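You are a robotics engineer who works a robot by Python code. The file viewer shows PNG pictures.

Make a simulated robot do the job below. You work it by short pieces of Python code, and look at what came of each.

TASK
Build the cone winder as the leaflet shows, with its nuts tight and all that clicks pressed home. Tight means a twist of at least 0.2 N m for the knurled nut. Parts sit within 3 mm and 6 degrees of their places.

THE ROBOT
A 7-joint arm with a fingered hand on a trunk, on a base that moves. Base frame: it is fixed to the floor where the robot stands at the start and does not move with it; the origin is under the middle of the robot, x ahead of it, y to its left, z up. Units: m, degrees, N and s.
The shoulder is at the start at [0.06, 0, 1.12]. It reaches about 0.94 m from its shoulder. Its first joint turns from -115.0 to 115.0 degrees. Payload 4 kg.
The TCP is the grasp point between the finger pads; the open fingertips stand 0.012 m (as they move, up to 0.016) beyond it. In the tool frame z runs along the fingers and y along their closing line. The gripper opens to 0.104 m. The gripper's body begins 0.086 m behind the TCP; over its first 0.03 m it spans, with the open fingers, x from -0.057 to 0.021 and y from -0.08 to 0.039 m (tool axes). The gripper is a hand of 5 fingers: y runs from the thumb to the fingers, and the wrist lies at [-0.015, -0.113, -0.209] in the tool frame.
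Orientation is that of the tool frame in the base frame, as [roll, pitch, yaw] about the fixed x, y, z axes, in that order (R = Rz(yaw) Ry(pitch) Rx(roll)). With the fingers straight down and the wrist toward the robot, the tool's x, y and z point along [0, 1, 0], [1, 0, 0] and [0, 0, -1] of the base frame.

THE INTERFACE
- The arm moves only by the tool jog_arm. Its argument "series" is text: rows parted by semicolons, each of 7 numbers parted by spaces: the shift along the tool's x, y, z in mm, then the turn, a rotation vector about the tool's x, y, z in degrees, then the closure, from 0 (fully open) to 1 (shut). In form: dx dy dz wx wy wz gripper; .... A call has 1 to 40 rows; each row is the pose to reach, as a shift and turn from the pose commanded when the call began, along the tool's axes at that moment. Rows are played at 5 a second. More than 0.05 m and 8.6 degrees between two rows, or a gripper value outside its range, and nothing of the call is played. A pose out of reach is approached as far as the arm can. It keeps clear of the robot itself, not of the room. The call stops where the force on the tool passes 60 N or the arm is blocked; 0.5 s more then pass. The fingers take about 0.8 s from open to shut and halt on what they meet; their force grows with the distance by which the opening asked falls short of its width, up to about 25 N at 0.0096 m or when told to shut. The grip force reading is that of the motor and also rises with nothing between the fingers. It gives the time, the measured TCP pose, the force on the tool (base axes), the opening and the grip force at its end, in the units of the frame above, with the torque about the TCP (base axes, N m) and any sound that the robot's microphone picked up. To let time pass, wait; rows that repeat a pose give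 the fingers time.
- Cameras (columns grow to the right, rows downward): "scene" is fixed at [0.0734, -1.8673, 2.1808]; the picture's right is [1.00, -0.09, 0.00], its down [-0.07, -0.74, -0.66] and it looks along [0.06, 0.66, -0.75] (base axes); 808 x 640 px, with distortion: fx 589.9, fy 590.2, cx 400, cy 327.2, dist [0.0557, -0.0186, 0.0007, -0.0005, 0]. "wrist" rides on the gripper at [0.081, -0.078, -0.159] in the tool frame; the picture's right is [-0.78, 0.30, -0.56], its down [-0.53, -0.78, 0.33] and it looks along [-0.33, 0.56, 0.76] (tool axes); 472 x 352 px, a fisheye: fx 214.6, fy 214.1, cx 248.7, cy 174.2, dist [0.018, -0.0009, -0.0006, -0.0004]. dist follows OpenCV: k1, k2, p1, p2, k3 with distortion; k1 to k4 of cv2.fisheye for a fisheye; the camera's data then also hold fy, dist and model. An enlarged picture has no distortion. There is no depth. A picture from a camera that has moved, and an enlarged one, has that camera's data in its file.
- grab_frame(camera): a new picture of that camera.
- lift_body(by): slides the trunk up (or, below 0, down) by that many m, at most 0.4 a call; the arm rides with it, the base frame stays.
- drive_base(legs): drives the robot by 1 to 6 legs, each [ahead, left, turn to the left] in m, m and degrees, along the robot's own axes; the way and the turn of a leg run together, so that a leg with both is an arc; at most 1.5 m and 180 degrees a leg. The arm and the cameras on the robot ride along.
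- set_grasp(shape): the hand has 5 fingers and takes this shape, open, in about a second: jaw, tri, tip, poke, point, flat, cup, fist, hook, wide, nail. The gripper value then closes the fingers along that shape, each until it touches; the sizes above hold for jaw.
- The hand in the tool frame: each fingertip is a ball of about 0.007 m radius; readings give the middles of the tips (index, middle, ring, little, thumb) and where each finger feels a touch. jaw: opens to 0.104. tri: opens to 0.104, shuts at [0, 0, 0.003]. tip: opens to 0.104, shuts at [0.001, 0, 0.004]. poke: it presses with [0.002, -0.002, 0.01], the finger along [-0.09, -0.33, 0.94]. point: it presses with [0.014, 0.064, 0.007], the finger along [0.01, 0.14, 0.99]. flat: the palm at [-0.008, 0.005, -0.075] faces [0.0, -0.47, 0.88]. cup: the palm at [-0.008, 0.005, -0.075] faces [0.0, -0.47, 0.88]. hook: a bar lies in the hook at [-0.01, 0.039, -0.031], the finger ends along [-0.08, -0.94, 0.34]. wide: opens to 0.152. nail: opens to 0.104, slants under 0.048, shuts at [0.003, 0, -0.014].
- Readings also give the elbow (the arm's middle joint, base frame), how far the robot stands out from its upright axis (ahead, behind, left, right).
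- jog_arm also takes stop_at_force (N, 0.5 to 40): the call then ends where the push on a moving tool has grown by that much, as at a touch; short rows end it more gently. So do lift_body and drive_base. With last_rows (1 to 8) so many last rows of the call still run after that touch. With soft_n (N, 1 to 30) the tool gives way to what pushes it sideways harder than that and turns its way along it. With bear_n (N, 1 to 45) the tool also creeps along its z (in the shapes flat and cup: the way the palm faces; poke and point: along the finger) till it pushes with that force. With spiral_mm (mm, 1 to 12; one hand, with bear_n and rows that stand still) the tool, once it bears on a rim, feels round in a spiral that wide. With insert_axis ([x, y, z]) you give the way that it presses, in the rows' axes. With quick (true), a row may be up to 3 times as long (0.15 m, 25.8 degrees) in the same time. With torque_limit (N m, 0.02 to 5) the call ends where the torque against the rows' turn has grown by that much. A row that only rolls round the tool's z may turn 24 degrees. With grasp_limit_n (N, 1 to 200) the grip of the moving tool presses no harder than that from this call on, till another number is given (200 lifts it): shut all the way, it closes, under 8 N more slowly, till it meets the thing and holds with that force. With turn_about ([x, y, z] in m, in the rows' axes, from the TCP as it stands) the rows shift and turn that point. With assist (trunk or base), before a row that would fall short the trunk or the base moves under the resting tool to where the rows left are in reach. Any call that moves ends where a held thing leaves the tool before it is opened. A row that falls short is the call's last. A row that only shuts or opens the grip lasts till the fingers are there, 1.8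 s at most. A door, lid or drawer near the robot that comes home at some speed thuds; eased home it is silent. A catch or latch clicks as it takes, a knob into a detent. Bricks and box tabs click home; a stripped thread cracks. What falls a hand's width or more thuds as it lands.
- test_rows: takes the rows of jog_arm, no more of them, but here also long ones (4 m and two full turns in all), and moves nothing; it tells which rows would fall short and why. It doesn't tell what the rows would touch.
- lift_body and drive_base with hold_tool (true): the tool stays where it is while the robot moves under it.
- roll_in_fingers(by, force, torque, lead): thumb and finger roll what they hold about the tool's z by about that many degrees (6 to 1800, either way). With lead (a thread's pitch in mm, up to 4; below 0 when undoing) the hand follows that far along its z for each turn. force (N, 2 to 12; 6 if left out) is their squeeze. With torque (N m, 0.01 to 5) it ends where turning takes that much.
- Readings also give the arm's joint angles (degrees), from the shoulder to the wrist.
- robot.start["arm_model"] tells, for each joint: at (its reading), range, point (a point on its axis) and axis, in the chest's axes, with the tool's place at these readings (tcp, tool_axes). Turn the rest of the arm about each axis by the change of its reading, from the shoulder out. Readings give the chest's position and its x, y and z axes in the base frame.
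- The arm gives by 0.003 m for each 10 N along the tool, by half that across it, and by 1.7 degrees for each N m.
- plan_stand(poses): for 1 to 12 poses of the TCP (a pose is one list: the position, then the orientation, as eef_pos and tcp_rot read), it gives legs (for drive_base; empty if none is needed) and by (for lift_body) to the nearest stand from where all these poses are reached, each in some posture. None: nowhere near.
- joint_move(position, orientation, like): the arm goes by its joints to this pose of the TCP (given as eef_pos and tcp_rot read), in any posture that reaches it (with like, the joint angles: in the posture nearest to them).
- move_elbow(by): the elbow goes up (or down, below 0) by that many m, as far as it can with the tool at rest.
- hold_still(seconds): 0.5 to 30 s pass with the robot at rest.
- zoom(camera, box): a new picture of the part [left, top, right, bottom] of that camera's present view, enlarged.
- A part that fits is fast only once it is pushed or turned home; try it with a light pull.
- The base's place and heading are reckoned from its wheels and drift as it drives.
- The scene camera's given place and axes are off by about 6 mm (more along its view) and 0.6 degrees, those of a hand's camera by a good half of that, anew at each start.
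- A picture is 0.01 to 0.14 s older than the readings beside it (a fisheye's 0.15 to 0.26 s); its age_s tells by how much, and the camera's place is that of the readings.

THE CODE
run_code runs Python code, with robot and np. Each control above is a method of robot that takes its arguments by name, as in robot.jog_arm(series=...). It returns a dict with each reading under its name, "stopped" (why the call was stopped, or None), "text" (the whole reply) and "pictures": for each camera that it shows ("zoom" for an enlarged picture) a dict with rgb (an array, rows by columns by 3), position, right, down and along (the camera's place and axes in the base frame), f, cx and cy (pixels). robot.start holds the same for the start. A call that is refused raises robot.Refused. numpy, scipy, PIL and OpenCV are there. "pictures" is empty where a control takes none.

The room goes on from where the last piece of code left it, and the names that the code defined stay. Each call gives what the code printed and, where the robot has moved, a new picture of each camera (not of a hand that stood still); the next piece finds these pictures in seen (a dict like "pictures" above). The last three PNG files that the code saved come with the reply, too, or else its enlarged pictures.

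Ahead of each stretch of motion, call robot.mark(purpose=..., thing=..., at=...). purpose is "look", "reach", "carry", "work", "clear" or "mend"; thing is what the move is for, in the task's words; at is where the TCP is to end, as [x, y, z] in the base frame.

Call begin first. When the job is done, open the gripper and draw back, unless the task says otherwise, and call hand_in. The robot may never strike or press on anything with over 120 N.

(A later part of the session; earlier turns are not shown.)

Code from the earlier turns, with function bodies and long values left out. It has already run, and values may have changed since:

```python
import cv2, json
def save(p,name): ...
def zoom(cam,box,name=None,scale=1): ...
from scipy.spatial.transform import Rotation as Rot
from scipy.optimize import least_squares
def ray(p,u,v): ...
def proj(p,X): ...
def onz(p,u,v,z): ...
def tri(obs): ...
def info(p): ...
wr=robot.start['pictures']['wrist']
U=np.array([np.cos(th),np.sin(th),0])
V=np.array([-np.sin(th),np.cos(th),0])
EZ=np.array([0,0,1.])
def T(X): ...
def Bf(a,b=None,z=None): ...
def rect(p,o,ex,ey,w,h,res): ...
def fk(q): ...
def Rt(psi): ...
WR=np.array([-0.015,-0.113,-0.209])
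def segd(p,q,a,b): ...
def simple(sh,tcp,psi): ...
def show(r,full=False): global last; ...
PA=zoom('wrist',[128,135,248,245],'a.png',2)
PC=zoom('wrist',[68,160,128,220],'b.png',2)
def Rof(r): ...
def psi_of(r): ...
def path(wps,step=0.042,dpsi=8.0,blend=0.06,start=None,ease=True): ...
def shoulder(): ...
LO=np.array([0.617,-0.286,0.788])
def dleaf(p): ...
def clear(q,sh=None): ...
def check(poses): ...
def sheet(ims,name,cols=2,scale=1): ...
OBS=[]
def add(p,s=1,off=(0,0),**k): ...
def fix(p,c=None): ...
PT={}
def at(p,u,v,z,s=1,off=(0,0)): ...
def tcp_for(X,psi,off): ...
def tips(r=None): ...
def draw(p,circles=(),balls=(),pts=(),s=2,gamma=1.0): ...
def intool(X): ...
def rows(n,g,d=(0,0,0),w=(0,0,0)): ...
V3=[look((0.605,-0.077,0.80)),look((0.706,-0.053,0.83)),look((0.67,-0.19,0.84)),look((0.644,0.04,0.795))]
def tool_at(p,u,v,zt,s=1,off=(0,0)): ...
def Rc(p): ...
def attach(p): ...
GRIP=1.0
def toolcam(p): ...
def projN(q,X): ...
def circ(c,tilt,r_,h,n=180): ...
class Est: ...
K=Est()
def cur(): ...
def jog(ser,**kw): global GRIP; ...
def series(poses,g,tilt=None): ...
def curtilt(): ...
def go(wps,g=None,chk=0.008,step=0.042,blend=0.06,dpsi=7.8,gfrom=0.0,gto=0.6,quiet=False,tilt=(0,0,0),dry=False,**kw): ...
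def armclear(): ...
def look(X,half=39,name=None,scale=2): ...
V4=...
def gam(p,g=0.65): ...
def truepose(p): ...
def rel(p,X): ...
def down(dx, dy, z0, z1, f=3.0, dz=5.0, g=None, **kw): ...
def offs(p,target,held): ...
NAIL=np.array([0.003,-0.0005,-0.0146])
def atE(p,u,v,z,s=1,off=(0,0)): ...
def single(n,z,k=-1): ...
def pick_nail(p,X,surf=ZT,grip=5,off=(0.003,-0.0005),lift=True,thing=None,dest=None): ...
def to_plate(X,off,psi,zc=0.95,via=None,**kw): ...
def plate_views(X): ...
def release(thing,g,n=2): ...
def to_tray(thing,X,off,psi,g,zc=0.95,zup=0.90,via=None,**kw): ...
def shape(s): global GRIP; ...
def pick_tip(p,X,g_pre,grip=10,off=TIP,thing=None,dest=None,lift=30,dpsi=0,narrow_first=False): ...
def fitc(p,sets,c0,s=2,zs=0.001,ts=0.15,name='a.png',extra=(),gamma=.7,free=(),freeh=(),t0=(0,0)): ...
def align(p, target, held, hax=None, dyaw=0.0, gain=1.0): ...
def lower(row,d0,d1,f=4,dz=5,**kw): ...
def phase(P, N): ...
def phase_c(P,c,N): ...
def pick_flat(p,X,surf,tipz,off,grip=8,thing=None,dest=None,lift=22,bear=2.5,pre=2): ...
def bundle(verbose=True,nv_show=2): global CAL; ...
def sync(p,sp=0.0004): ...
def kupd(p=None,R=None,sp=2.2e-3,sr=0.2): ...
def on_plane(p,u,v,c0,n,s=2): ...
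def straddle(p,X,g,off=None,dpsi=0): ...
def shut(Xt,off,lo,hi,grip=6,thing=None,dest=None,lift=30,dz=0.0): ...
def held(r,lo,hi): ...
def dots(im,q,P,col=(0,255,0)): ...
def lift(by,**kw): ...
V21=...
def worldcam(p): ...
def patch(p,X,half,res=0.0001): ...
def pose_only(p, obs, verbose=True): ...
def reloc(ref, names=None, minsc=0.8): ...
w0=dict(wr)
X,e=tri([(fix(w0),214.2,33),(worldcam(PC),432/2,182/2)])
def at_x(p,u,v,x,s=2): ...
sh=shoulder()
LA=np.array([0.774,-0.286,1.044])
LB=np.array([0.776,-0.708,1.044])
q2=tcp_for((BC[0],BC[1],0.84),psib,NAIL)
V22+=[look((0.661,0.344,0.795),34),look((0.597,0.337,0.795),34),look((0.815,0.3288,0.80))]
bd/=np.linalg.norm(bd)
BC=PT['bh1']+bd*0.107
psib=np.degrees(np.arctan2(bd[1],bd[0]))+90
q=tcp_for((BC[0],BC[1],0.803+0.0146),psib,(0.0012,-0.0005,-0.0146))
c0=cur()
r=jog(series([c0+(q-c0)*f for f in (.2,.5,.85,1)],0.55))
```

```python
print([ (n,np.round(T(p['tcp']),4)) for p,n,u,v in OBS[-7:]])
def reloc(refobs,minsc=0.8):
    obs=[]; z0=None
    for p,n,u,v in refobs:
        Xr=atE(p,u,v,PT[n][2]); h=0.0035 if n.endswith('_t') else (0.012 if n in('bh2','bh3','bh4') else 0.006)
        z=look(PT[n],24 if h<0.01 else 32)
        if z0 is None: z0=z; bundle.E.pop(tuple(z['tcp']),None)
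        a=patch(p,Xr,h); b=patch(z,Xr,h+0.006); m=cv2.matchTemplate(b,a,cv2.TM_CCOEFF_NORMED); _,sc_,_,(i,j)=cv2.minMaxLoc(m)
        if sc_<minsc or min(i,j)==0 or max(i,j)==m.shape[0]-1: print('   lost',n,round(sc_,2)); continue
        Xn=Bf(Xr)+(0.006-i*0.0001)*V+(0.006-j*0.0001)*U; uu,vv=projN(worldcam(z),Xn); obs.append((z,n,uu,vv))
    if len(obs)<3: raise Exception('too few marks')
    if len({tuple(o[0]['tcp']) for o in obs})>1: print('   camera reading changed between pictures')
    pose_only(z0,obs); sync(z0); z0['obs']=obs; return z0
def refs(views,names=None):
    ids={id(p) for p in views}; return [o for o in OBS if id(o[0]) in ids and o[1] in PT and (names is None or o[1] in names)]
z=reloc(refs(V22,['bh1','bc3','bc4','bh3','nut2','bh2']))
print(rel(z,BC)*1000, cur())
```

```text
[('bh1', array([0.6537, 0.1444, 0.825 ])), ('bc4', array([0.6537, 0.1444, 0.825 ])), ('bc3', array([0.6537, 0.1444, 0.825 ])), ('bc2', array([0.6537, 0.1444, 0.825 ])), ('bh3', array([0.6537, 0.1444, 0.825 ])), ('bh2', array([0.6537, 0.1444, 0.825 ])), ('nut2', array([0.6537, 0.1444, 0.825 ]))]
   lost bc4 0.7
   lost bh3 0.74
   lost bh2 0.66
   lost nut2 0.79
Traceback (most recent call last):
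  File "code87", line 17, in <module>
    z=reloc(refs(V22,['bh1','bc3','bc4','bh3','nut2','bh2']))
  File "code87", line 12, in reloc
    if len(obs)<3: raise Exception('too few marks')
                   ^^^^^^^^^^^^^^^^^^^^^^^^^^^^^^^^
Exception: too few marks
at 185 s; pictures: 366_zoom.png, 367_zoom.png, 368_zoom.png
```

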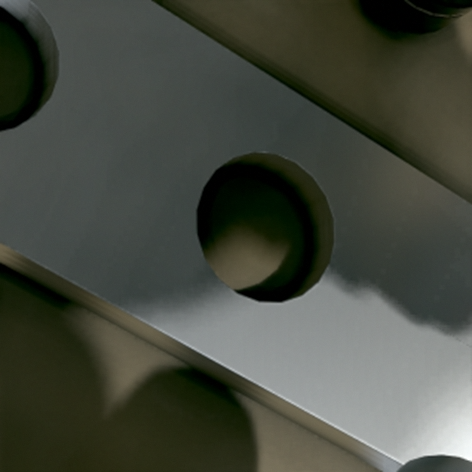

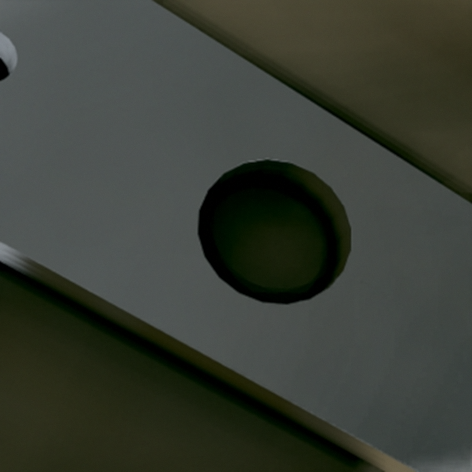

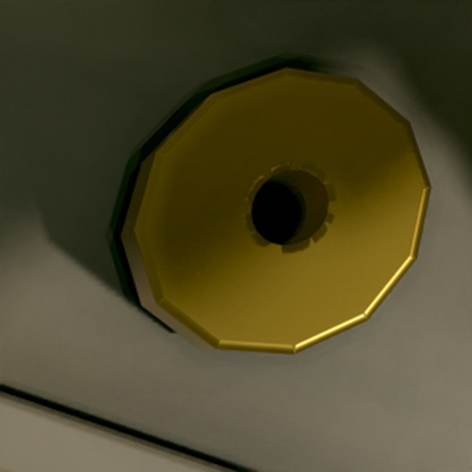

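```python
def patch(p,X,half,res=0.0001):
    w=worldcam(p); im=rect(w,Bf(X)+half*U+half*V,-V,-U,2*half+res/2,2*half+res/2,res).astype('f')
    im=cv2.GaussianBlur(np.log(im+12),(0,0),1.3); g=np.sqrt((cv2.Sobel(im,cv2.CV_32F,1,0)**2+cv2.Sobel(im,cv2.CV_32F,0,1)**2).sum(2))
    return cv2.GaussianBlur(np.sqrt(g),(0,0),1.0)
z=reloc(refs(V22,['bh1','bc3','bc4','bh3','nut2','bh2']),0.45)
print(rel(z,BC)*1000, cur())
```

```text
pose E mm [-0.3  0.8 -0.2] deg [ 0.04  0.   -0.04] {'bh1': 0.12, 'bc4': 0.08, 'bc3': 0.7, 'bh3': 0.15, 'bh2': 0.18, 'nut2': 0.39}
[ 0.4962 -0.5836 10.5168] [ 0.6516  0.1449  0.8041 -1.6828]
at 185 s; pictures: 372_zoom.png, 373_zoom.png, 374_zoom.png
```

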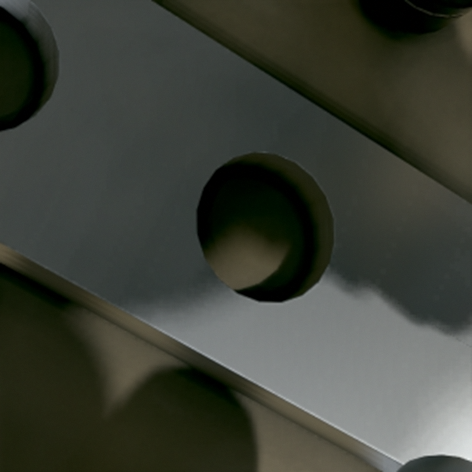

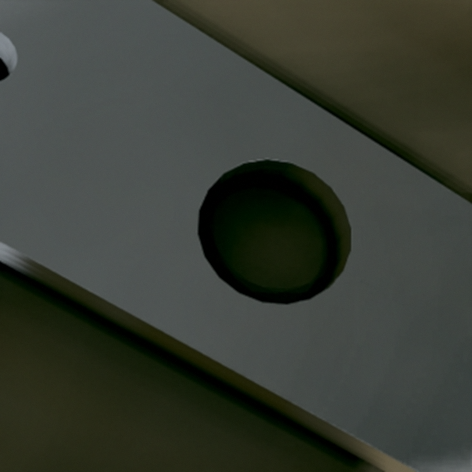

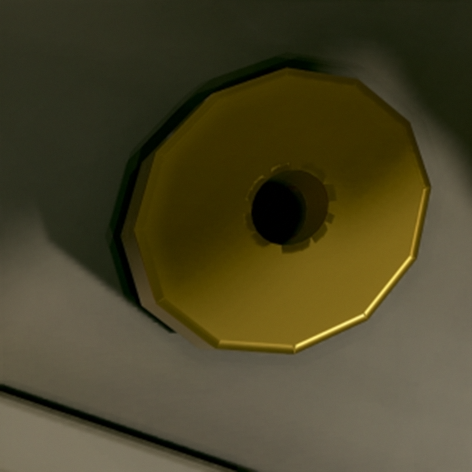

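```python
down(-1.0,0,10,21.5,f=0,dz=6)
r=jog(rows(3,GRIP)+'; '+rows(3,1.0),bear_n=3,grasp_limit_n=8); print('   ',tips(),r.get('touch'),r.get('mean force'))
if held(r,0.028,0.042):
    robot.mark(purpose='carry',thing='bridge plate',at=Bf(0.955,-0.497,0.828).tolist())
    r=jog('0 0 -3 0 0 0 1; 0 0 -9 0 0 0 1; 0 0 -16 0 0 0 1; 0 0 -22 0 0 0 1; 0 0 -22 0 0 0 1; 0 0 -22 0 0 0 1'); print('   ',tips(),r.get('touch'),r.get('mean force'))
H=look(BC+[0,0,0.02],52); sheet([gam(H,.7)],'a.png',1,2)
```

```text
t 186.0 T [0.6511 0.1423 0.7826] psi -1.8 zax [-0.007  0.004] F [ 0.1 -0.2 -0.4] M [-0.04 -0.01  0.03] op 0.0461 gf 0.1 stop None
   est [ 0.6516  0.1438  0.7826 -1.6946] innov mm [-0.4 -1.7  0. ]
t 188.5 T [0.6505 0.1438 0.7827] psi -1.8 zax [-0.007  0.005] F [-1.6 -0.6  2.8] M [ 0.01  0.04 -0.01] op 0.0333 gf 8.2 stop None
   est [ 0.6515  0.1438  0.7827 -1.7677] innov mm [-1.1 -0.   0.1]
    (array([ 0.0023,  0.0226, -0.0142]), array([ 0.0009, -0.026 , -0.0155]), array([ 0.0016, -0.0017, -0.0149])) [[0.0008, 0.0181, -0.0092], None, None, None, [-0.001, -0.0198, -0.01]] [0.11, -0.13, 2.28]
t 189.8 T [0.6522 0.1443 0.8034] psi -1.8 zax [-0.007  0.004] F [ 1.4 -0.8 -1.3] M [-0.01  0.03  0.02] op 0.0323 gf 8.4 stop None
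   est [ 0.6517  0.1438  0.804  -1.7812] innov mm [ 0.6  0.6 -1.3]
    (array([ 0.0023,  0.0226, -0.0142]), array([ 0.    , -0.026 , -0.0143]), array([ 0.0011, -0.0017, -0.0143])) [[-0.0016, 0.0183, -0.0091], None, None, None, [-0.0024, -0.0201, -0.0078]] [0.09, -0.31, -1.18]
at 190 s; pictures: scene, wrist, a.png
```

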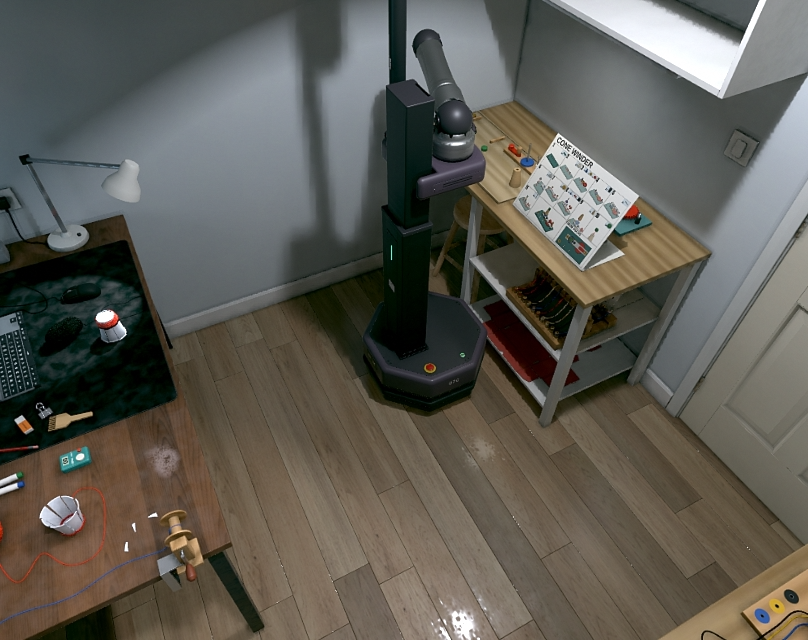

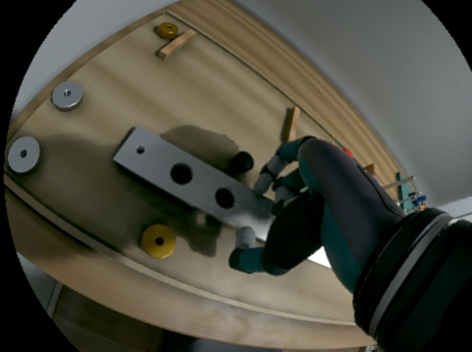

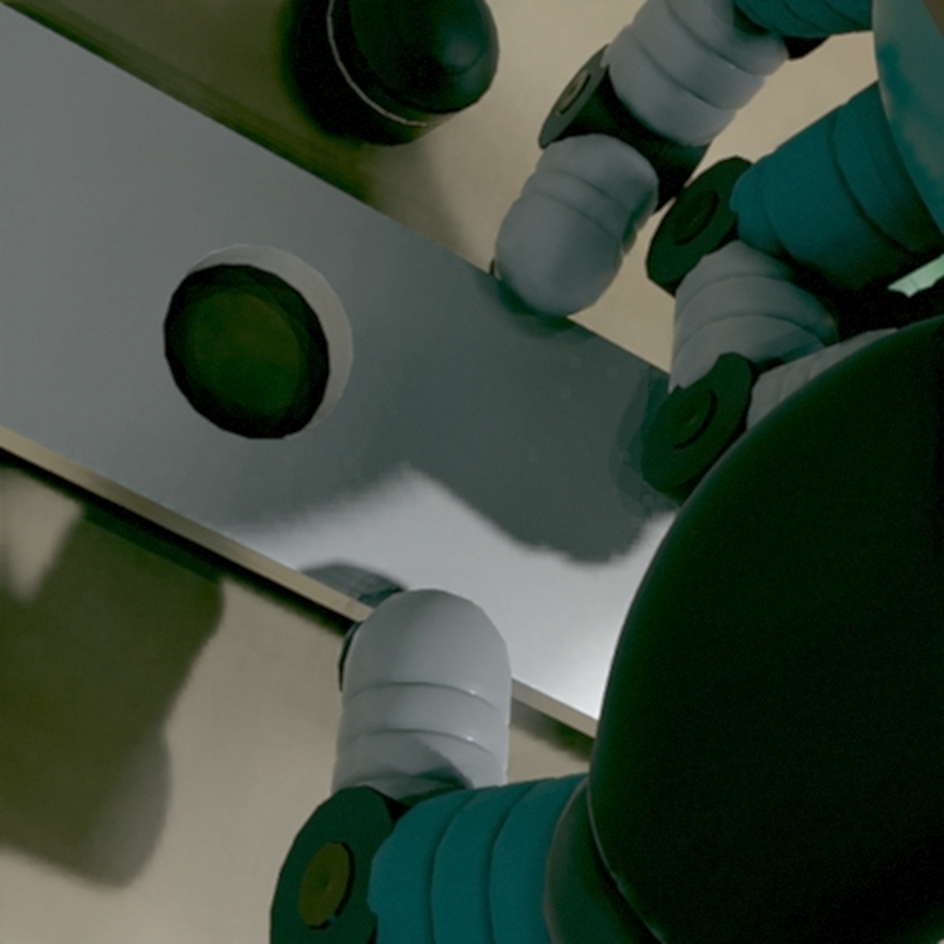

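```python
B1=[look(PT['bh1']+[0,0,0.005]),look((PT['bh2']+PT['bh3'])/2+[0,0,0.012]),look(PT['bh5']+[-0.015,0,0.04])]
sheet([gam(p,.7) for p in B1],'b.png')
```

```text
at 190 s; pictures: b.png
```

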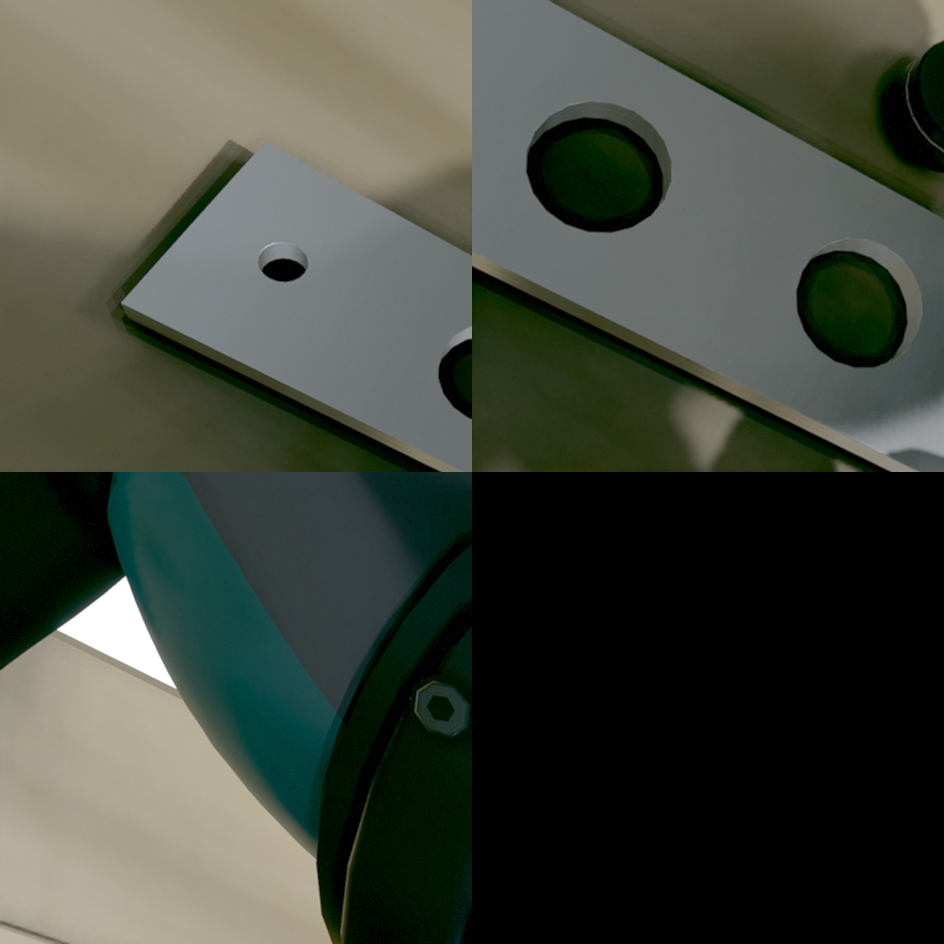

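```python
BM={'bh1':(0.107,0),'bh2':(0.067,0),'bh3':(0.025,0),'bh4':(-0.041,0),'bh5':(-0.103,0),'bc4':(0.122,0.0188),'bc3':(0.122,-0.0188),'bc1':(-0.118,0.0188),'bc2':(-0.118,-0.0188)}
def bridge_pose(pts,edges,x0=None):
    # pts: (pic,name,u,v,s,off); edges: (pic,Y,u,v,s,off)
    def rr(p,u,v,s,off): return ray(toolcam(p),(u-off[0]+.5)/s-.5,(v-off[1]+.5)/s-.5)
    A=[(rr(p,u,v,s,off),np.r_[BM[n],0]) for p,n,u,v,s,off in pts]; B=[(rr(p,u,v,s,off),Y) for p,Y,u,v,s,off in edges]
    def res(x):
        R=Rot.from_rotvec(x[3:]).as_matrix(); o=[]
        for (c,d),m in A: o+=list(np.cross(R@m+x[:3]-c,d)*1000)
        for (c,d),Y in B:
            n=np.cross(d,R[:,0]); o.append((R@[0,Y,0]+x[:3]-c)@n/np.linalg.norm(n)*1000)
        return np.r_[o,(x[2]+0.012)/0.01,x[3]/0.3]
    s=least_squares(res,np.array([0,-0.001,-0.012,0,0,0]) if x0 is None else x0,x_scale=[.001]*3+[.01]*3); x=s.x
    print('bridge in tool mm',np.round(x[:3]*1000,2),'deg',np.round(np.degrees(x[3:]),2),'rms %.2f'%np.sqrt(np.mean(s.fun**2))); return x[:3],Rot.from_rotvec(x[3:]).as_matrix()
O0=(0,0);O1=(472,0);O2=(0,472);O3=(472,472)
bp,bR=bridge_pose([(B1[0],'bh1',283,262,1,O0),(B1[0],'bc4',265,143,1,O0),(B1[0],'bc3',122,305,1,O0),(B1[1],'bh2',599,166,1,O1),(B1[1],'bh3',859,302,1,O1)],[(B1[2],-0.0188,58,629,1,O2),(B1[2],-0.0188,175,688,1,O2),(H,0.0188,660,370,2,O0),(H,-0.0188,590,715,2,O0),(H,-0.0188,300,573,2,O0)])
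for n in ('bh1','bh5'): print(n,T(K.p+K.R@(bp+bR@np.r_[BM[n],0])))
```

```text
bridge in tool mm [  2.3   -1.9  -10.52] deg [-4.66 -8.05 -0.6 ] rms 0.11
bh1 [0.6526 0.252  0.7992]
bh5 [0.6474 0.0441 0.8279]
at 190 s; pictures: none, as the robot has not moved
```

```python
robot.mark(purpose='mend',thing='bridge plate',at=(K.p-[0,0,0.021]).tolist())
down(0,0,8,20.5,f=0,dz=6)
r=jog(rows(2,0.57)); print('   ',tips(),r.get('touch'))
B2=[look(PT['bh1']),look((PT['bh2']+PT['bh3'])/2),look(PT['bh5']+[-0.015,0,0]),look(BC,52)]
sheet([gam(p,.7) for p in B2],'b.png')
```

```text
t 190.9 T [0.6507 0.1428 0.7841] psi -1.7 zax [-0.007  0.004] F [ 0.9 -0.2  1.8] M [0.01 0.06 0.03] op 0.0324 gf 8.5 stop None
   est [ 0.6516  0.1437  0.7831 -1.7479] innov mm [-1.  -1.   1.3]
t 192.6 T [0.6509 0.1442 0.7824] psi -1.7 zax [-0.007  0.004] F [-0.3  0.8  0.6] M [ 0.   -0.02  0.03] op 0.0447 gf 0.1 stop None
   est [ 0.6515  0.1437  0.783  -1.7405] innov mm [-0.7  0.5 -0.7]
    (array([ 0.0014,  0.029 , -0.0138]), array([ 0.0002, -0.0303, -0.0151]), array([ 0.0008, -0.0006, -0.0145])) [[0.0045, 0.0258, -0.0061], None, None, None, None]
at 193 s; pictures: scene, wrist, b.png
```

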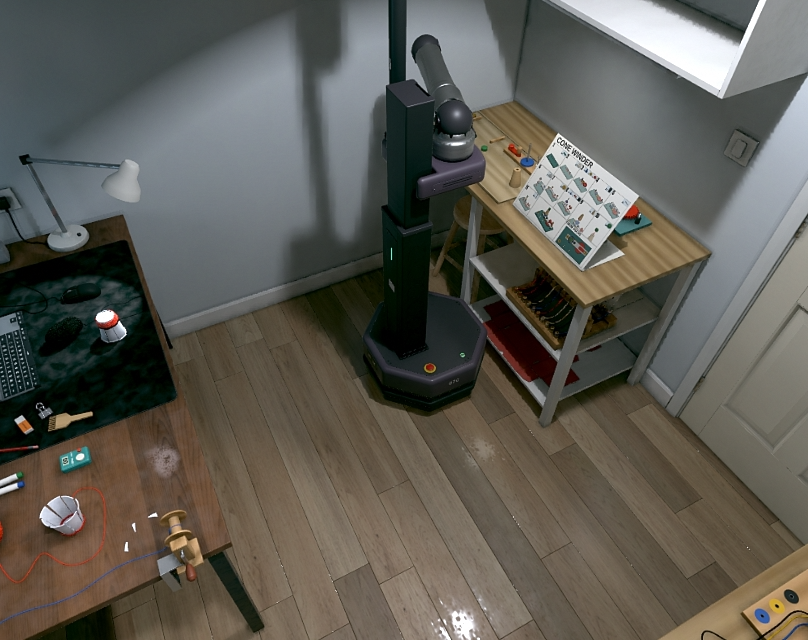

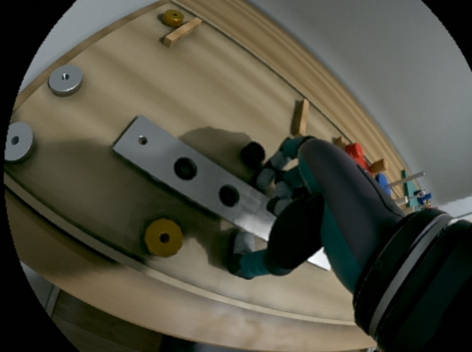

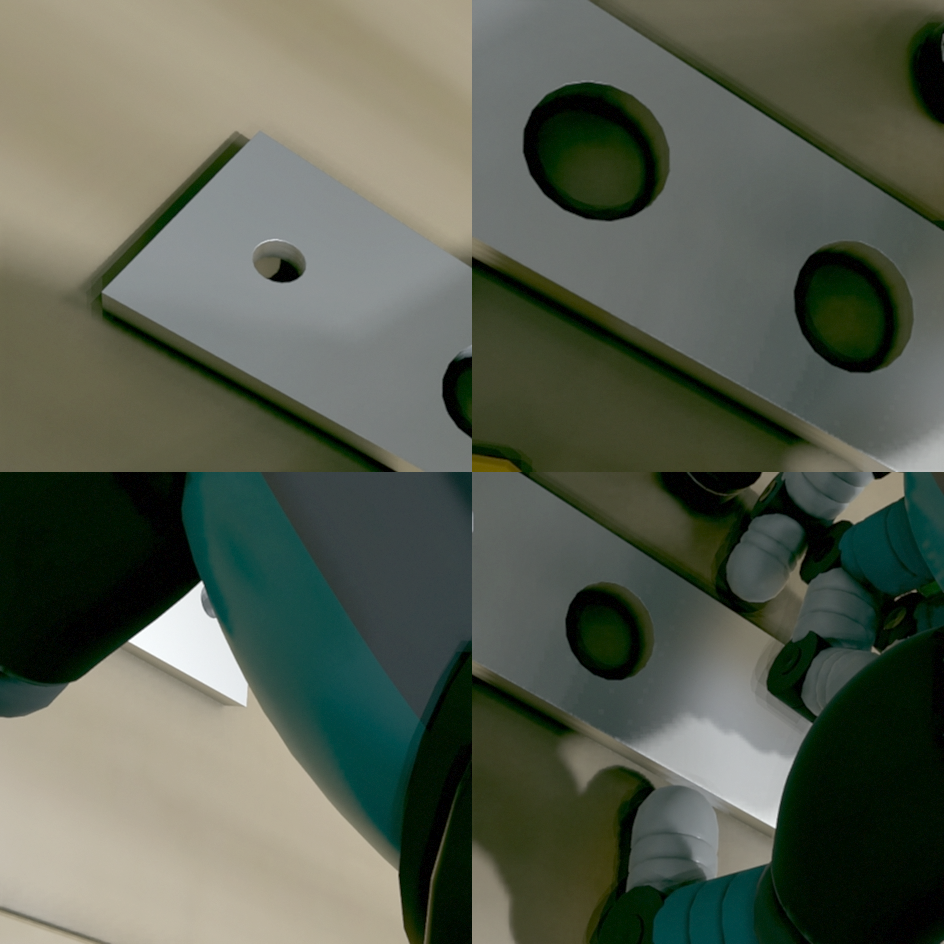

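```python
bp,bR=bridge_pose([(B2[0],'bh1',279,260,1,O0),(B2[0],'bc4',260,131,1,O0),(B2[0],'bc3',102,292,1,O0),(B2[1],'bh2',596,151,1,O1),(B2[1],'bh3',854,307,1,O1),(B2[2],'bc2',247,706,1,O2)],[(B2[3],0.0188,700,575,1,O3),(B2[3],-0.0188,770,826,1,O3)])
dx=(bp[0]+0.0020)*1000; dy=(bp[1]+0.0010)*1000; print(dx,dy)
r=jog('%.2f %.2f -0.8 0 0 0 0.57; %.2f %.2f -0.8 0 0 0 0.57'%(dx,dy,dx,dy))
r=jog(rows(2,GRIP)+'; '+rows(3,1.0),bear_n=3,grasp_limit_n=12); print('   ',tips(),r.get('touch'),r.get('mean force'))
if held(r,0.028,0.042):
    robot.mark(purpose='carry',thing='bridge plate',at=Bf(0.955,-0.497,0.828).tolist())
    r=jog('0 0 -3 0 0 0 1; 0 0 -9 0 0 0 1; 0 0 -16 0 0 0 1; 0 0 -22 0 0 0 1'); print('   ',tips(),r.get('touch'),r.get('mean force'))
def bviews(): 
    f=lambda X,Y=0:T(K.p+K.R@np.array([X,Y,-0.012]))
    return [look(f(0.105)),look(f(0.044)),look(f(-0.1,-0.015)),look(f(0),52)]
B3=bviews(); sheet([gam(p,.7) for p in B3],'b.png')
```

```text
bridge in tool mm [  1.97  -1.11 -12.92] deg [-6.81 -1.24 -0.56] rms 0.41
3.968426324187063 -0.10947851849723482
t 193.4 T [0.651  0.1467 0.7844] psi -1.8 zax [-0.009  0.004] F [0.4 0.1 0.3] M [ 0.03 -0.01 -0.01] op 0.0452 gf 0.1 stop None
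   est [ 0.6516  0.1476  0.7836 -1.7482] innov mm [-0.6 -1.   0.9]
t 196.0 T [0.6508 0.1477 0.7824] psi -1.8 zax [-0.009  0.004] F [-0.9 -1.2  3.1] M [-0.01  0.01  0.  ] op 0.0328 gf 12.1 stop None
   est [ 0.6515  0.1476  0.7824 -1.7836] innov mm [-0.7  0.1 -1.2]
    (array([ 0.0033,  0.0229, -0.0142]), array([ 0.0015, -0.0266, -0.0148]), array([ 0.0024, -0.0018, -0.0145])) [[0.0, 0.0185, -0.0101], None, None, None, [-0.0014, -0.0189, -0.0087]] [-0.14, -0.61, 2.57]
t 197.3 T [0.6516 0.1467 0.8023] psi -1.7 zax [-0.005  0.005] F [-0.9 -0.4 -0.9] M [-0.    0.02  0.04] op 0.0315 gf 12.0 stop None
   est [ 0.6516  0.1475  0.8034 -1.7462] innov mm [-0.  -0.9 -2.1]
    (array([ 0.0025,  0.0222, -0.0143]), array([ 0.0015, -0.0264, -0.0136]), array([ 0.002 , -0.0021, -0.014 ])) [[0.0002, 0.0175, -0.0104], None, None, None, [-0.0002, -0.02, -0.0097]] None
at 197 s; pictures: scene, wrist, b.png
```

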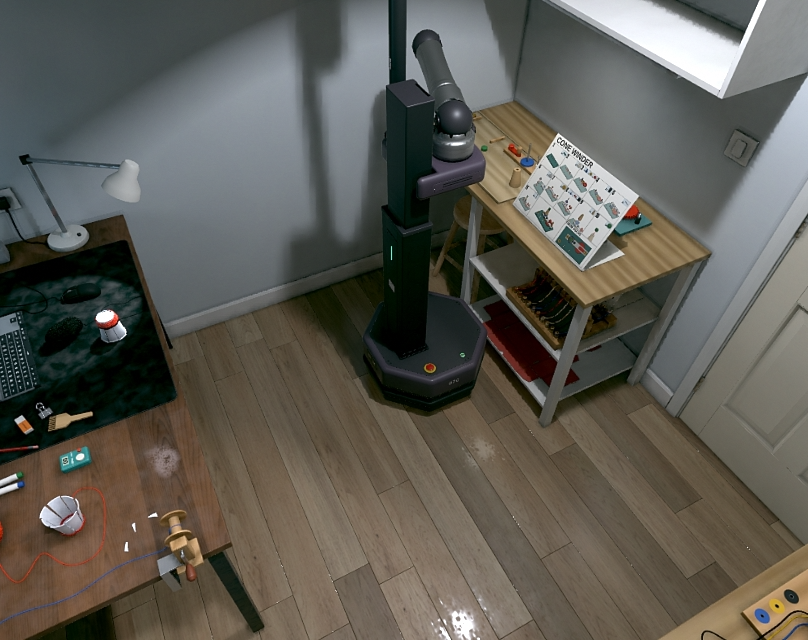

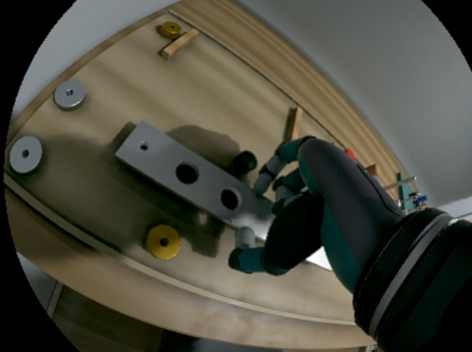

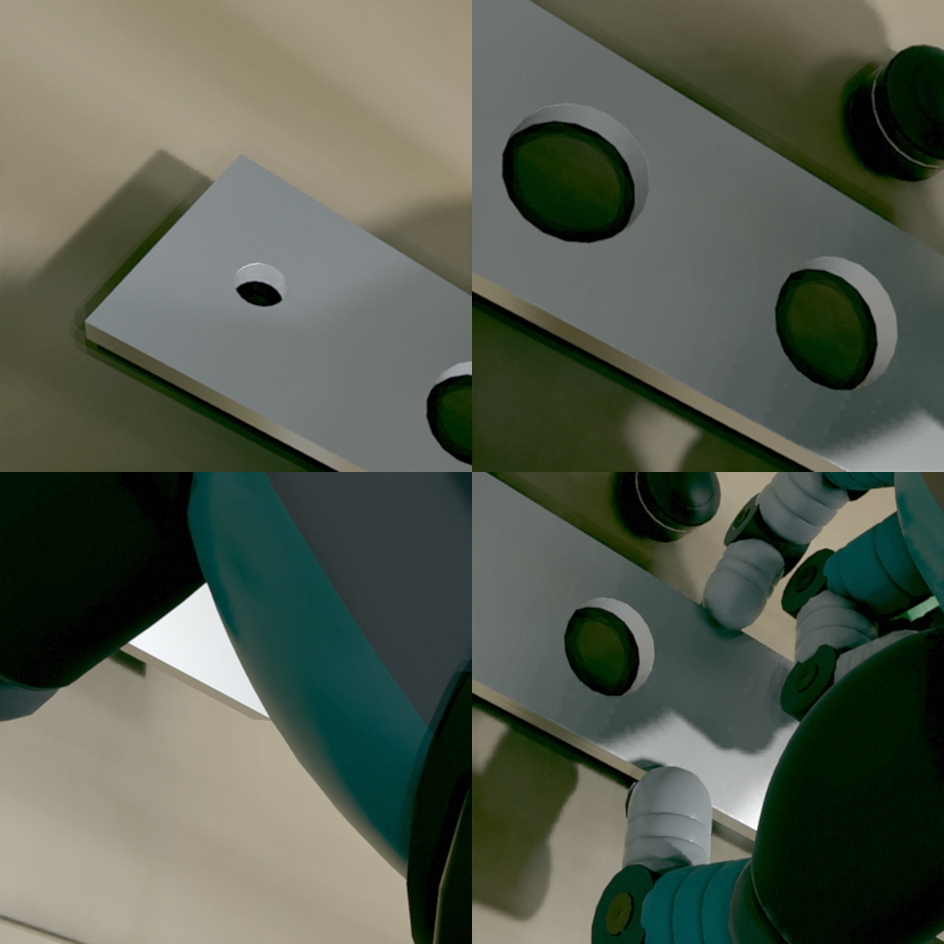

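```python
def bridge_pose(pts,edges,x0=None,rs=0.3):
    def rr(p,u,v,s,off): return ray(toolcam(p),(u-off[0]+.5)/s-.5,(v-off[1]+.5)/s-.5)
    A=[(rr(p,u,v,s,off),np.r_[BM[n],0]) for p,n,u,v,s,off in pts]; B=[(rr(p,u,v,s,off),Y) for p,Y,u,v,s,off in edges]
    def res(x):
        R=Rot.from_rotvec(x[3:]).as_matrix(); o=[]
        for (c,d),m in A: o+=list(np.cross(R@m+x[:3]-c,d)*1000)
        for (c,d),Y in B:
            n=np.cross(d,R[:,0]); o.append((R@[0,Y,0]+x[:3]-c)@n/np.linalg.norm(n)*1000)
        return np.r_[o,(x[2]+0.012)/0.01,x[3]/rs]
    s=least_squares(res,np.array([0,-0.001,-0.012,0,0,0]) if x0 is None else x0,x_scale=[.001]*3+[.01]*3); x=s.x
    print('bridge in tool mm',np.round(x[:3]*1000,2),'deg',np.round(np.degrees(x[3:]),2),'res',np.round(np.linalg.norm(s.fun[:3*len(A)].reshape(-1,3),axis=1),2),np.round(s.fun[3*len(A):-2],2)); return x[:3],Rot.from_rotvec(x[3:]).as_matrix()
for rs in (0.3,0.01):
    bp,bR=bridge_pose([(B3[0],'bh1',261,284,1,O0),(B3[0],'bc4',240,153,1,O0),(B3[0],'bc3',85,322,1,O0),(B3[1],'bh2',576,172,1,O1),(B3[1],'bh3',837,323,1,O1)],[(B3[2],-0.0188,131,641,1,O2),(B3[2],-0.0188,266,714,1,O2),(B3[3],0.0188,790,657,1,O3),(B3[3],-0.0188,755,828,1,O3),(B3[3],-0.0188,472,681,1,O3)],rs=rs)
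    for n in ('bh1','bh5'): print(n,T(K.p+K.R@(bp+bR@np.r_[BM[n],0])))
    bridge_pose([(B2[0],'bh1',279,260,1,O0),(B2[0],'bc4',260,131,1,O0),(B2[0],'bc3',102,292,1,O0),(B2[1],'bh2',596,151,1,O1),(B2[1],'bh3',854,307,1,O1),(B2[2],'bc2',247,706,1,O2)],[(B2[3],0.0188,700,575,1,O3),(B2[3],-0.0188,770,826,1,O3)],rs=rs)
```

```text
bridge in tool mm [ -1.1   -1.87 -12.48] deg [-2.86 -2.61 -0.86] res [0.25 0.13 0.05 0.09 0.24] [-0.24  0.05 -0.05 -0.08  0.36]
bh1 [0.6516 0.2533 0.8109]
bh5 [0.6482 0.0434 0.8193]
bridge in tool mm [  1.97  -1.11 -12.92] deg [-6.81 -1.24 -0.56] res [0.22 0.85 0.71 0.43 0.67 0.19] [-1.27  0.08]
bridge in tool mm [ -1.08  -2.32 -13.28] deg [-0.1  -2.81 -0.66] res [0.22 0.44 0.42 0.14 0.32] [-0.14  0.1  -0.48  0.07  0.57]
bh1 [0.6514 0.2533 0.8114]
bh5 [0.6475 0.0435 0.8204]
bridge in tool mm [  1.73  -1.21 -12.77] deg [-0.21 -0.28 -0.77] res [0.02 0.36 0.35 0.55 0.6  0.47] [-2.47  0.56]
at 197 s; pictures: none, as the robot has not moved
```

```python
tl=np.array([3.0,2.7,0.8]); Rn=Rt(0)@Rot.from_rotvec(tl,degrees=True).as_matrix()
PD=PT['sR_t']-PT['sL_t']; PD/=np.linalg.norm(PD); print(PD)
BT=PT['sL_t']+PD*0.107; BT[2]=0.844+0.006+0.013
q=np.r_[T(Bf(BT)-Rn@bp),0]; q[2]+=0.002; print(q); c0=cur()
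go([(c0[0],c0[1],0.925,c0[3]),(0.945,0.02,0.935,0),(q[0],q[1]+0.01,0.925,0),q],tilt=tl,step=0.032,blend=0.07,chk=0.005); print(tips(),last.get('touch'))
B4=bviews(); P4=[look((1.010,-0.3225,0.794)),look((0.875,-0.345,0.80)),look((0.8835,-0.44,0.794),45),look((0.87,-0.61,0.794))]
sheet([gam(p,.7) for p in B4],'a.png'); sheet([gam(p,.7) for p in P4],'b.png')
```

```text
[-0.0008 -1.      0.0002]
[ 0.9567 -0.4943  0.8517  0.    ]
rows 32 min leaf/back/left/cup/reach [0.023 0.058 0.126 0.075 0.097] [31 29  0 22 13]
t 204.9 T [ 0.9558 -0.4946  0.8541] psi -0.6 zax [-0.052  0.048] F [ 0.3  0.4 -1.9] M [ 0.03  0.02 -0.01] op 0.0314 gf 12.1 stop None
   est [ 0.9563 -0.4944  0.8528 -0.647 ] innov mm [-0.8 -0.3  2.4]
   q [37.8, 79.9, 35.3, 61.1, -44.6, 17.5, 2.2] elbow [ 0.5773 -0.5273  1.2874] ideal [ 0.6236 -0.4292  1.3227] armclear 0.027
(array([ 0.0025,  0.0222, -0.0143]), array([ 0.0015, -0.0264, -0.0136]), array([ 0.002 , -0.0021, -0.014 ])) [[-0.0006, 0.0175, -0.0082], None, None, None, [-0.0011, -0.0196, -0.0085]]
at 205 s; pictures: scene, wrist, a.png, b.png
```

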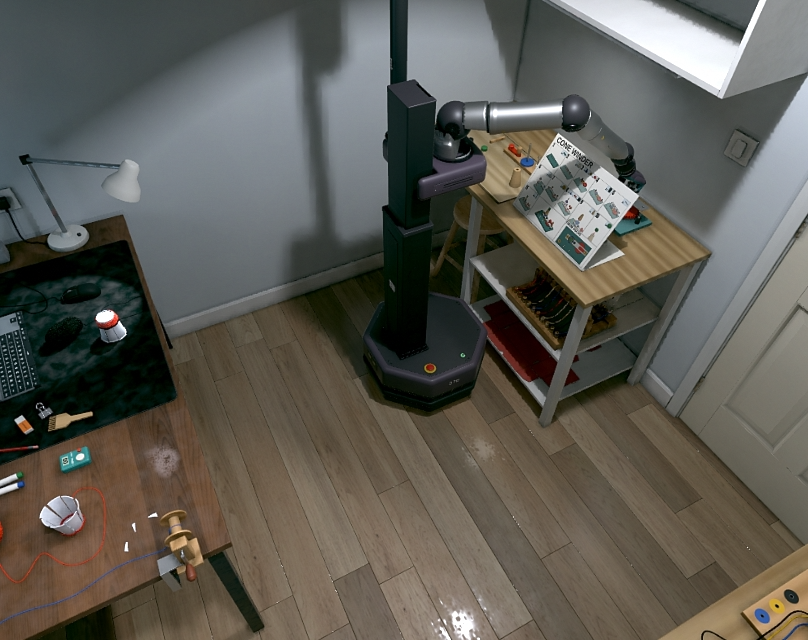

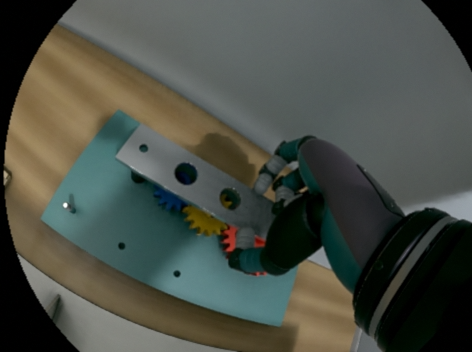

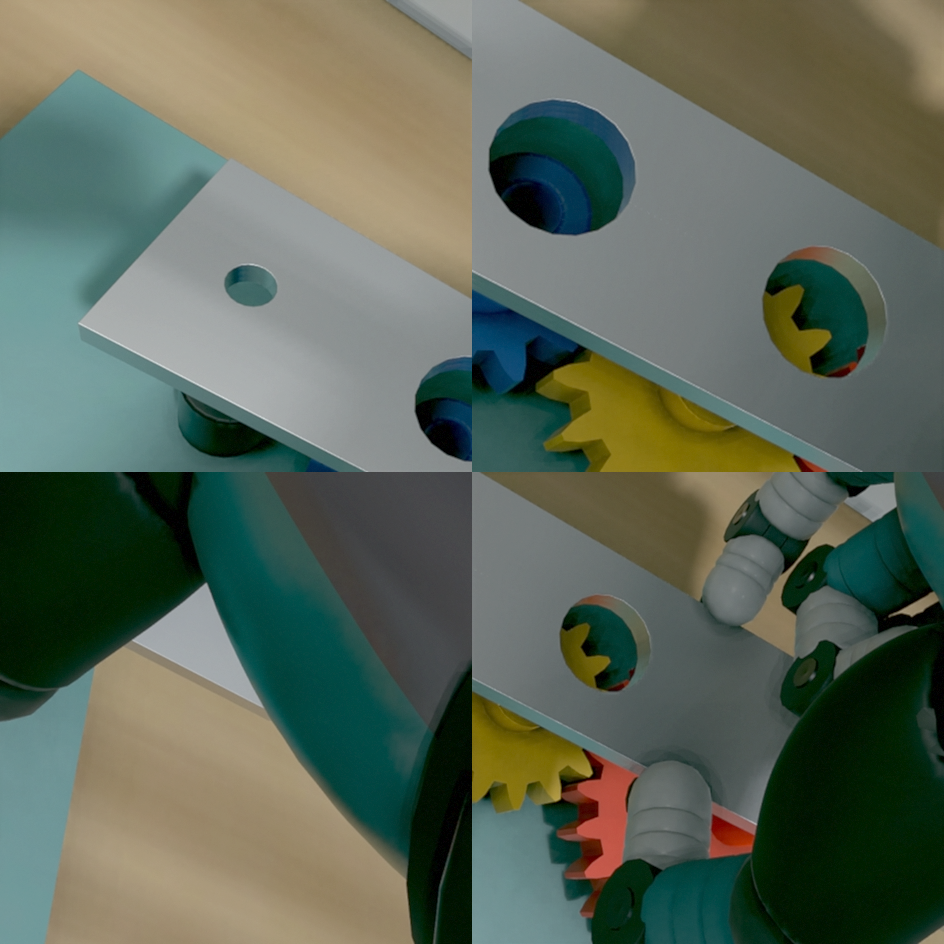

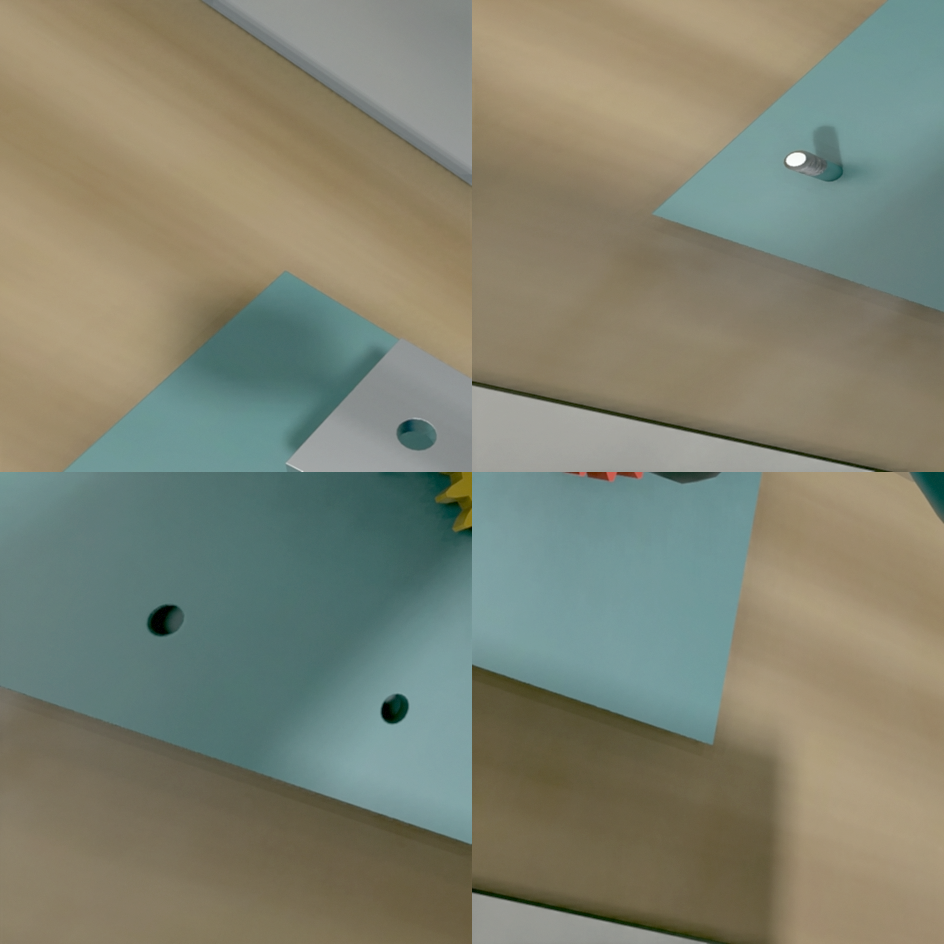

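```python
add(P4[0],cBL=(286,271)); add(P4[1],off=O1,cFL=(652,214),ten_t=(795,159)); add(P4[2],off=O2,h1=(166,620),h2=(395,708)); add(P4[3],off=O3,cFR=(713,745))
bundle(['sL_t','sR_t'],1); sync(P4[0])
BP=[(B4[0],'bh1',251,285,1,O0),(B4[0],'bc4',230,159,1,O0),(B4[0],'bc3',79,324,1,O0),(B4[1],'bh2',563,167,1,O1),(B4[1],'bh3',825,312,1,O1)]
BE=[(B4[2],-0.0188,132,641,1,O2),(B4[2],-0.0188,264,708,1,O2),(B4[3],0.0188,790,655,1,O3),(B4[3],-0.0188,755,822,1,O3),(B4[3],-0.0188,472,678,1,O3),(B4[1],0.0188,519,0,1,O1),(B4[1],0.0188,944,246,1,O1)]
bp,bR=bridge_pose(BP,BE)
for n,m in (('bh1','sL_t'),('bh2','blue_t'),('bh4','red_t'),('bh5','sR_t')): X=T(K.p+K.R@(bp+bR@np.r_[BM[n],0])); print(n,X,(X-PT[m])*1000)
print('bridge axes',T((K.R@bR)[:,0]),T((K.R@bR)[:,1]))
sh=shoulder(); w=T(K.p+K.R@WR)-[0,0,0.025]; d=w-sh; D=np.linalg.norm(d); n1=EZ-d*(d[2]/D**2); n1/=np.linalg.norm(n1); n2=np.cross(d/D,n1)
for a in (-60,-40,-20,0,20,40,60):
    e=(w+sh)/2+np.sqrt(.35**2-D*D/4)*(n1*np.cos(np.radians(a))+n2*np.sin(np.radians(a))); print(a,e,'%.3f'%(min(dleaf(w+(e-w)*t) for t in np.linspace(0,1,60))-0.04))
zoom('scene',[560,85,660,185],'a.png',1.2);
```

```text
cal mm [ 0.8344 -1.7535 -0.6288] deg [ 0.0078  0.0532 -0.1338] sd [0.41 0.45 0.59] [0.05 0.06 0.07] rms mm 0.24 tool [0.94 0.5  0.43 0.72] cost 92.5
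  view [ 0.9571 -0.493   0.8521] E mm [ 0.9 -1.3 -0.8] deg [0.01 0.01 0.  ] res [0.1 0.2 0.1 0.2 0.1 0.1]
  sL_t [ 0.955  -0.389   0.8384] [0.5 0.6 0.7] [0.1 0.5 0.2 0.1 0.1 0.  0.1 0.3 0.3 0.  0.  0.1]
  sR_t [ 0.9548 -0.5991  0.8385] [0.6 0.7 0.7] [0.6 0.1 0.2]
bridge in tool mm [ -0.84  -2.05 -12.23] deg [-2.21 -5.22 -0.5 ] res [0.13 0.18 0.04 0.12 0.18] [ 0.18  0.01  0.28 -0.3  -0.01 -0.09 -0.44]
bh1 [ 0.9567 -0.3888  0.8589] [ 1.7022  0.2008 20.4772]
bh2 [ 0.9567 -0.4287  0.8606] [ 1.7077  0.4803 27.3175]
bh4 [ 0.9565 -0.5366  0.8653] [ 1.5807  0.6496 31.9586]
bh5 [ 0.9564 -0.5986  0.868 ] [ 1.5752  0.5187 29.5168]
bridge axes [ 0.0014  0.9991 -0.0432] [ 0.9999 -0.002  -0.0126]
-60 [ 0.6564 -0.288   1.2127] 0.010
-40 [ 0.656  -0.3282  1.2557] 0.016
-20 [ 0.6466 -0.3791  1.2838] 0.018
0 [ 0.6294 -0.4345  1.2935] 0.017
20 [ 0.6064 -0.4879  1.2838] 0.013
40 [ 0.5804 -0.5327  1.2557] 0.006
60 [ 0.5546 -0.5635  1.2127] -0.004
at 205 s; pictures: a.png
```

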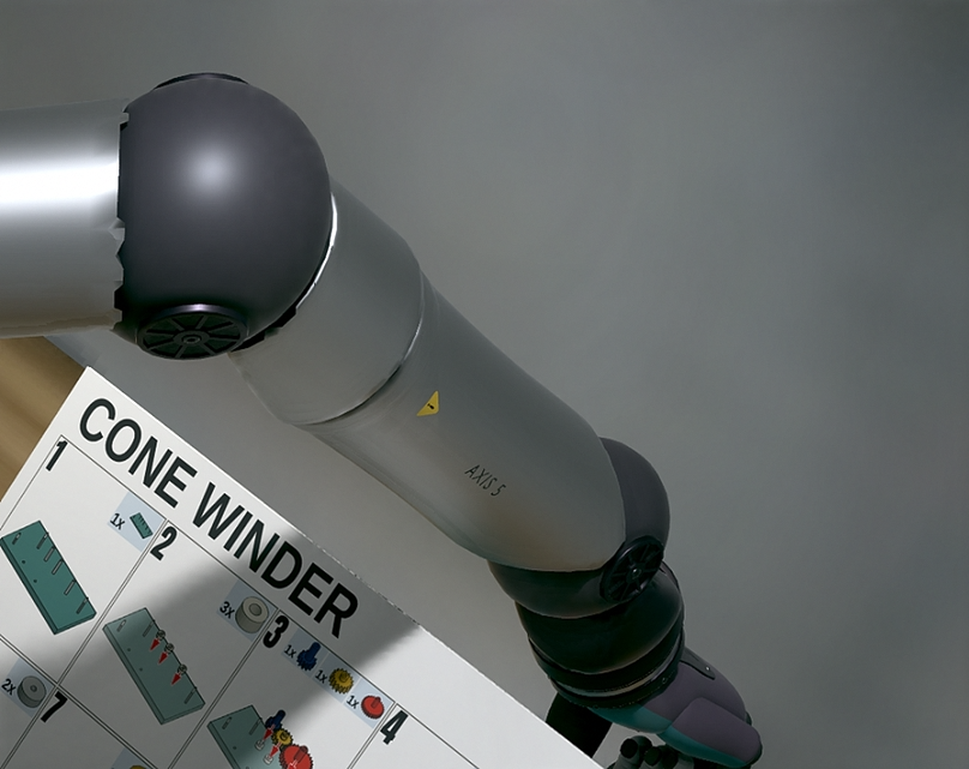

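```python
r=robot.move_elbow(by=0.03); show(r); print(T(r['elbow']),armclear())
z=reloc(refs(P4),0.45)
def brow(z,bp,bR,roll=1.0):
    t,R=truepose(z); ex=-Bf(PD); ex[2]=0; ex/=np.linalg.norm(ex); ey=np.cross(-EZ,ex); Rw=np.column_stack([ex,ey,-EZ])@Rot.from_rotvec([roll,0,0],degrees=True).as_matrix()
    Rn=Rw@bR.T; w=Rot.from_matrix(R.T@Rn).as_rotvec(degrees=True); C=PT['sL_t']+PD*0.107
    def row(ztop):
        d=R.T@(Bf(C[0],C[1],ztop)-Rn@bp-t)*1000; return ' '.join('%.2f'%x for x in np.r_[d,w])+' 1'
    print('now',T(t+R@bp),'row',row(0.853)); return row
row=brow(z,bp,bR)
r=jog('; '.join(row(zt) for zt in (0.861,0.857,0.854))); print(T(r['elbow']),armclear())
z=reloc(refs(P4),0.45)
B5=bviews(); sheet([gam(p,.7) for p in B5],'a.png')
```

```text
t 206.3 T [ 0.958  -0.4938  0.8524] psi -0.6 zax [-0.052  0.048] F [-0.1  0.3 -2. ] M [-0.03  0.    0.01] op 0.0313 gf 12.0 stop None
[ 0.5936 -0.4857  1.3091] 0.030273899235442818
   pose E mm [ 0.  -0.4 -1.1] deg [ 0.02  0.02 -0.02] {'cBL': 0.07, 'cFL': 0.23, 'ten_t': 0.13, 'h1': 0.16, 'h2': 0.11, 'cFR': 0.17}
now [ 0.9558 -0.4951  0.8639] row -0.89 -0.43 10.84 0.36 2.44 -0.17 1
t 207.4 T [ 0.9556 -0.4951  0.8429] psi -0.4 zax [-0.058  0.093] F [ 0.1  0.1 -0.9] M [ 0.    0.01 -0.01] op 0.0314 gf 12.4 stop None
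   est [ 0.9563 -0.4941  0.8418 -0.4372] innov mm [-0.7 -1.1  1.1]
[ 0.5952 -0.5005  1.2954] 0.02211402220665353
   pose E mm [-0.4 -1.  -0.6] deg [ 0.    0.01 -0.02] {'cBL': 0.02, 'cFL': 0.13, 'ten_t': 0.12, 'h1': 0.17, 'h2': 0.05, 'cFR': 0.11}
at 207 s; pictures: scene, wrist, a.png
```

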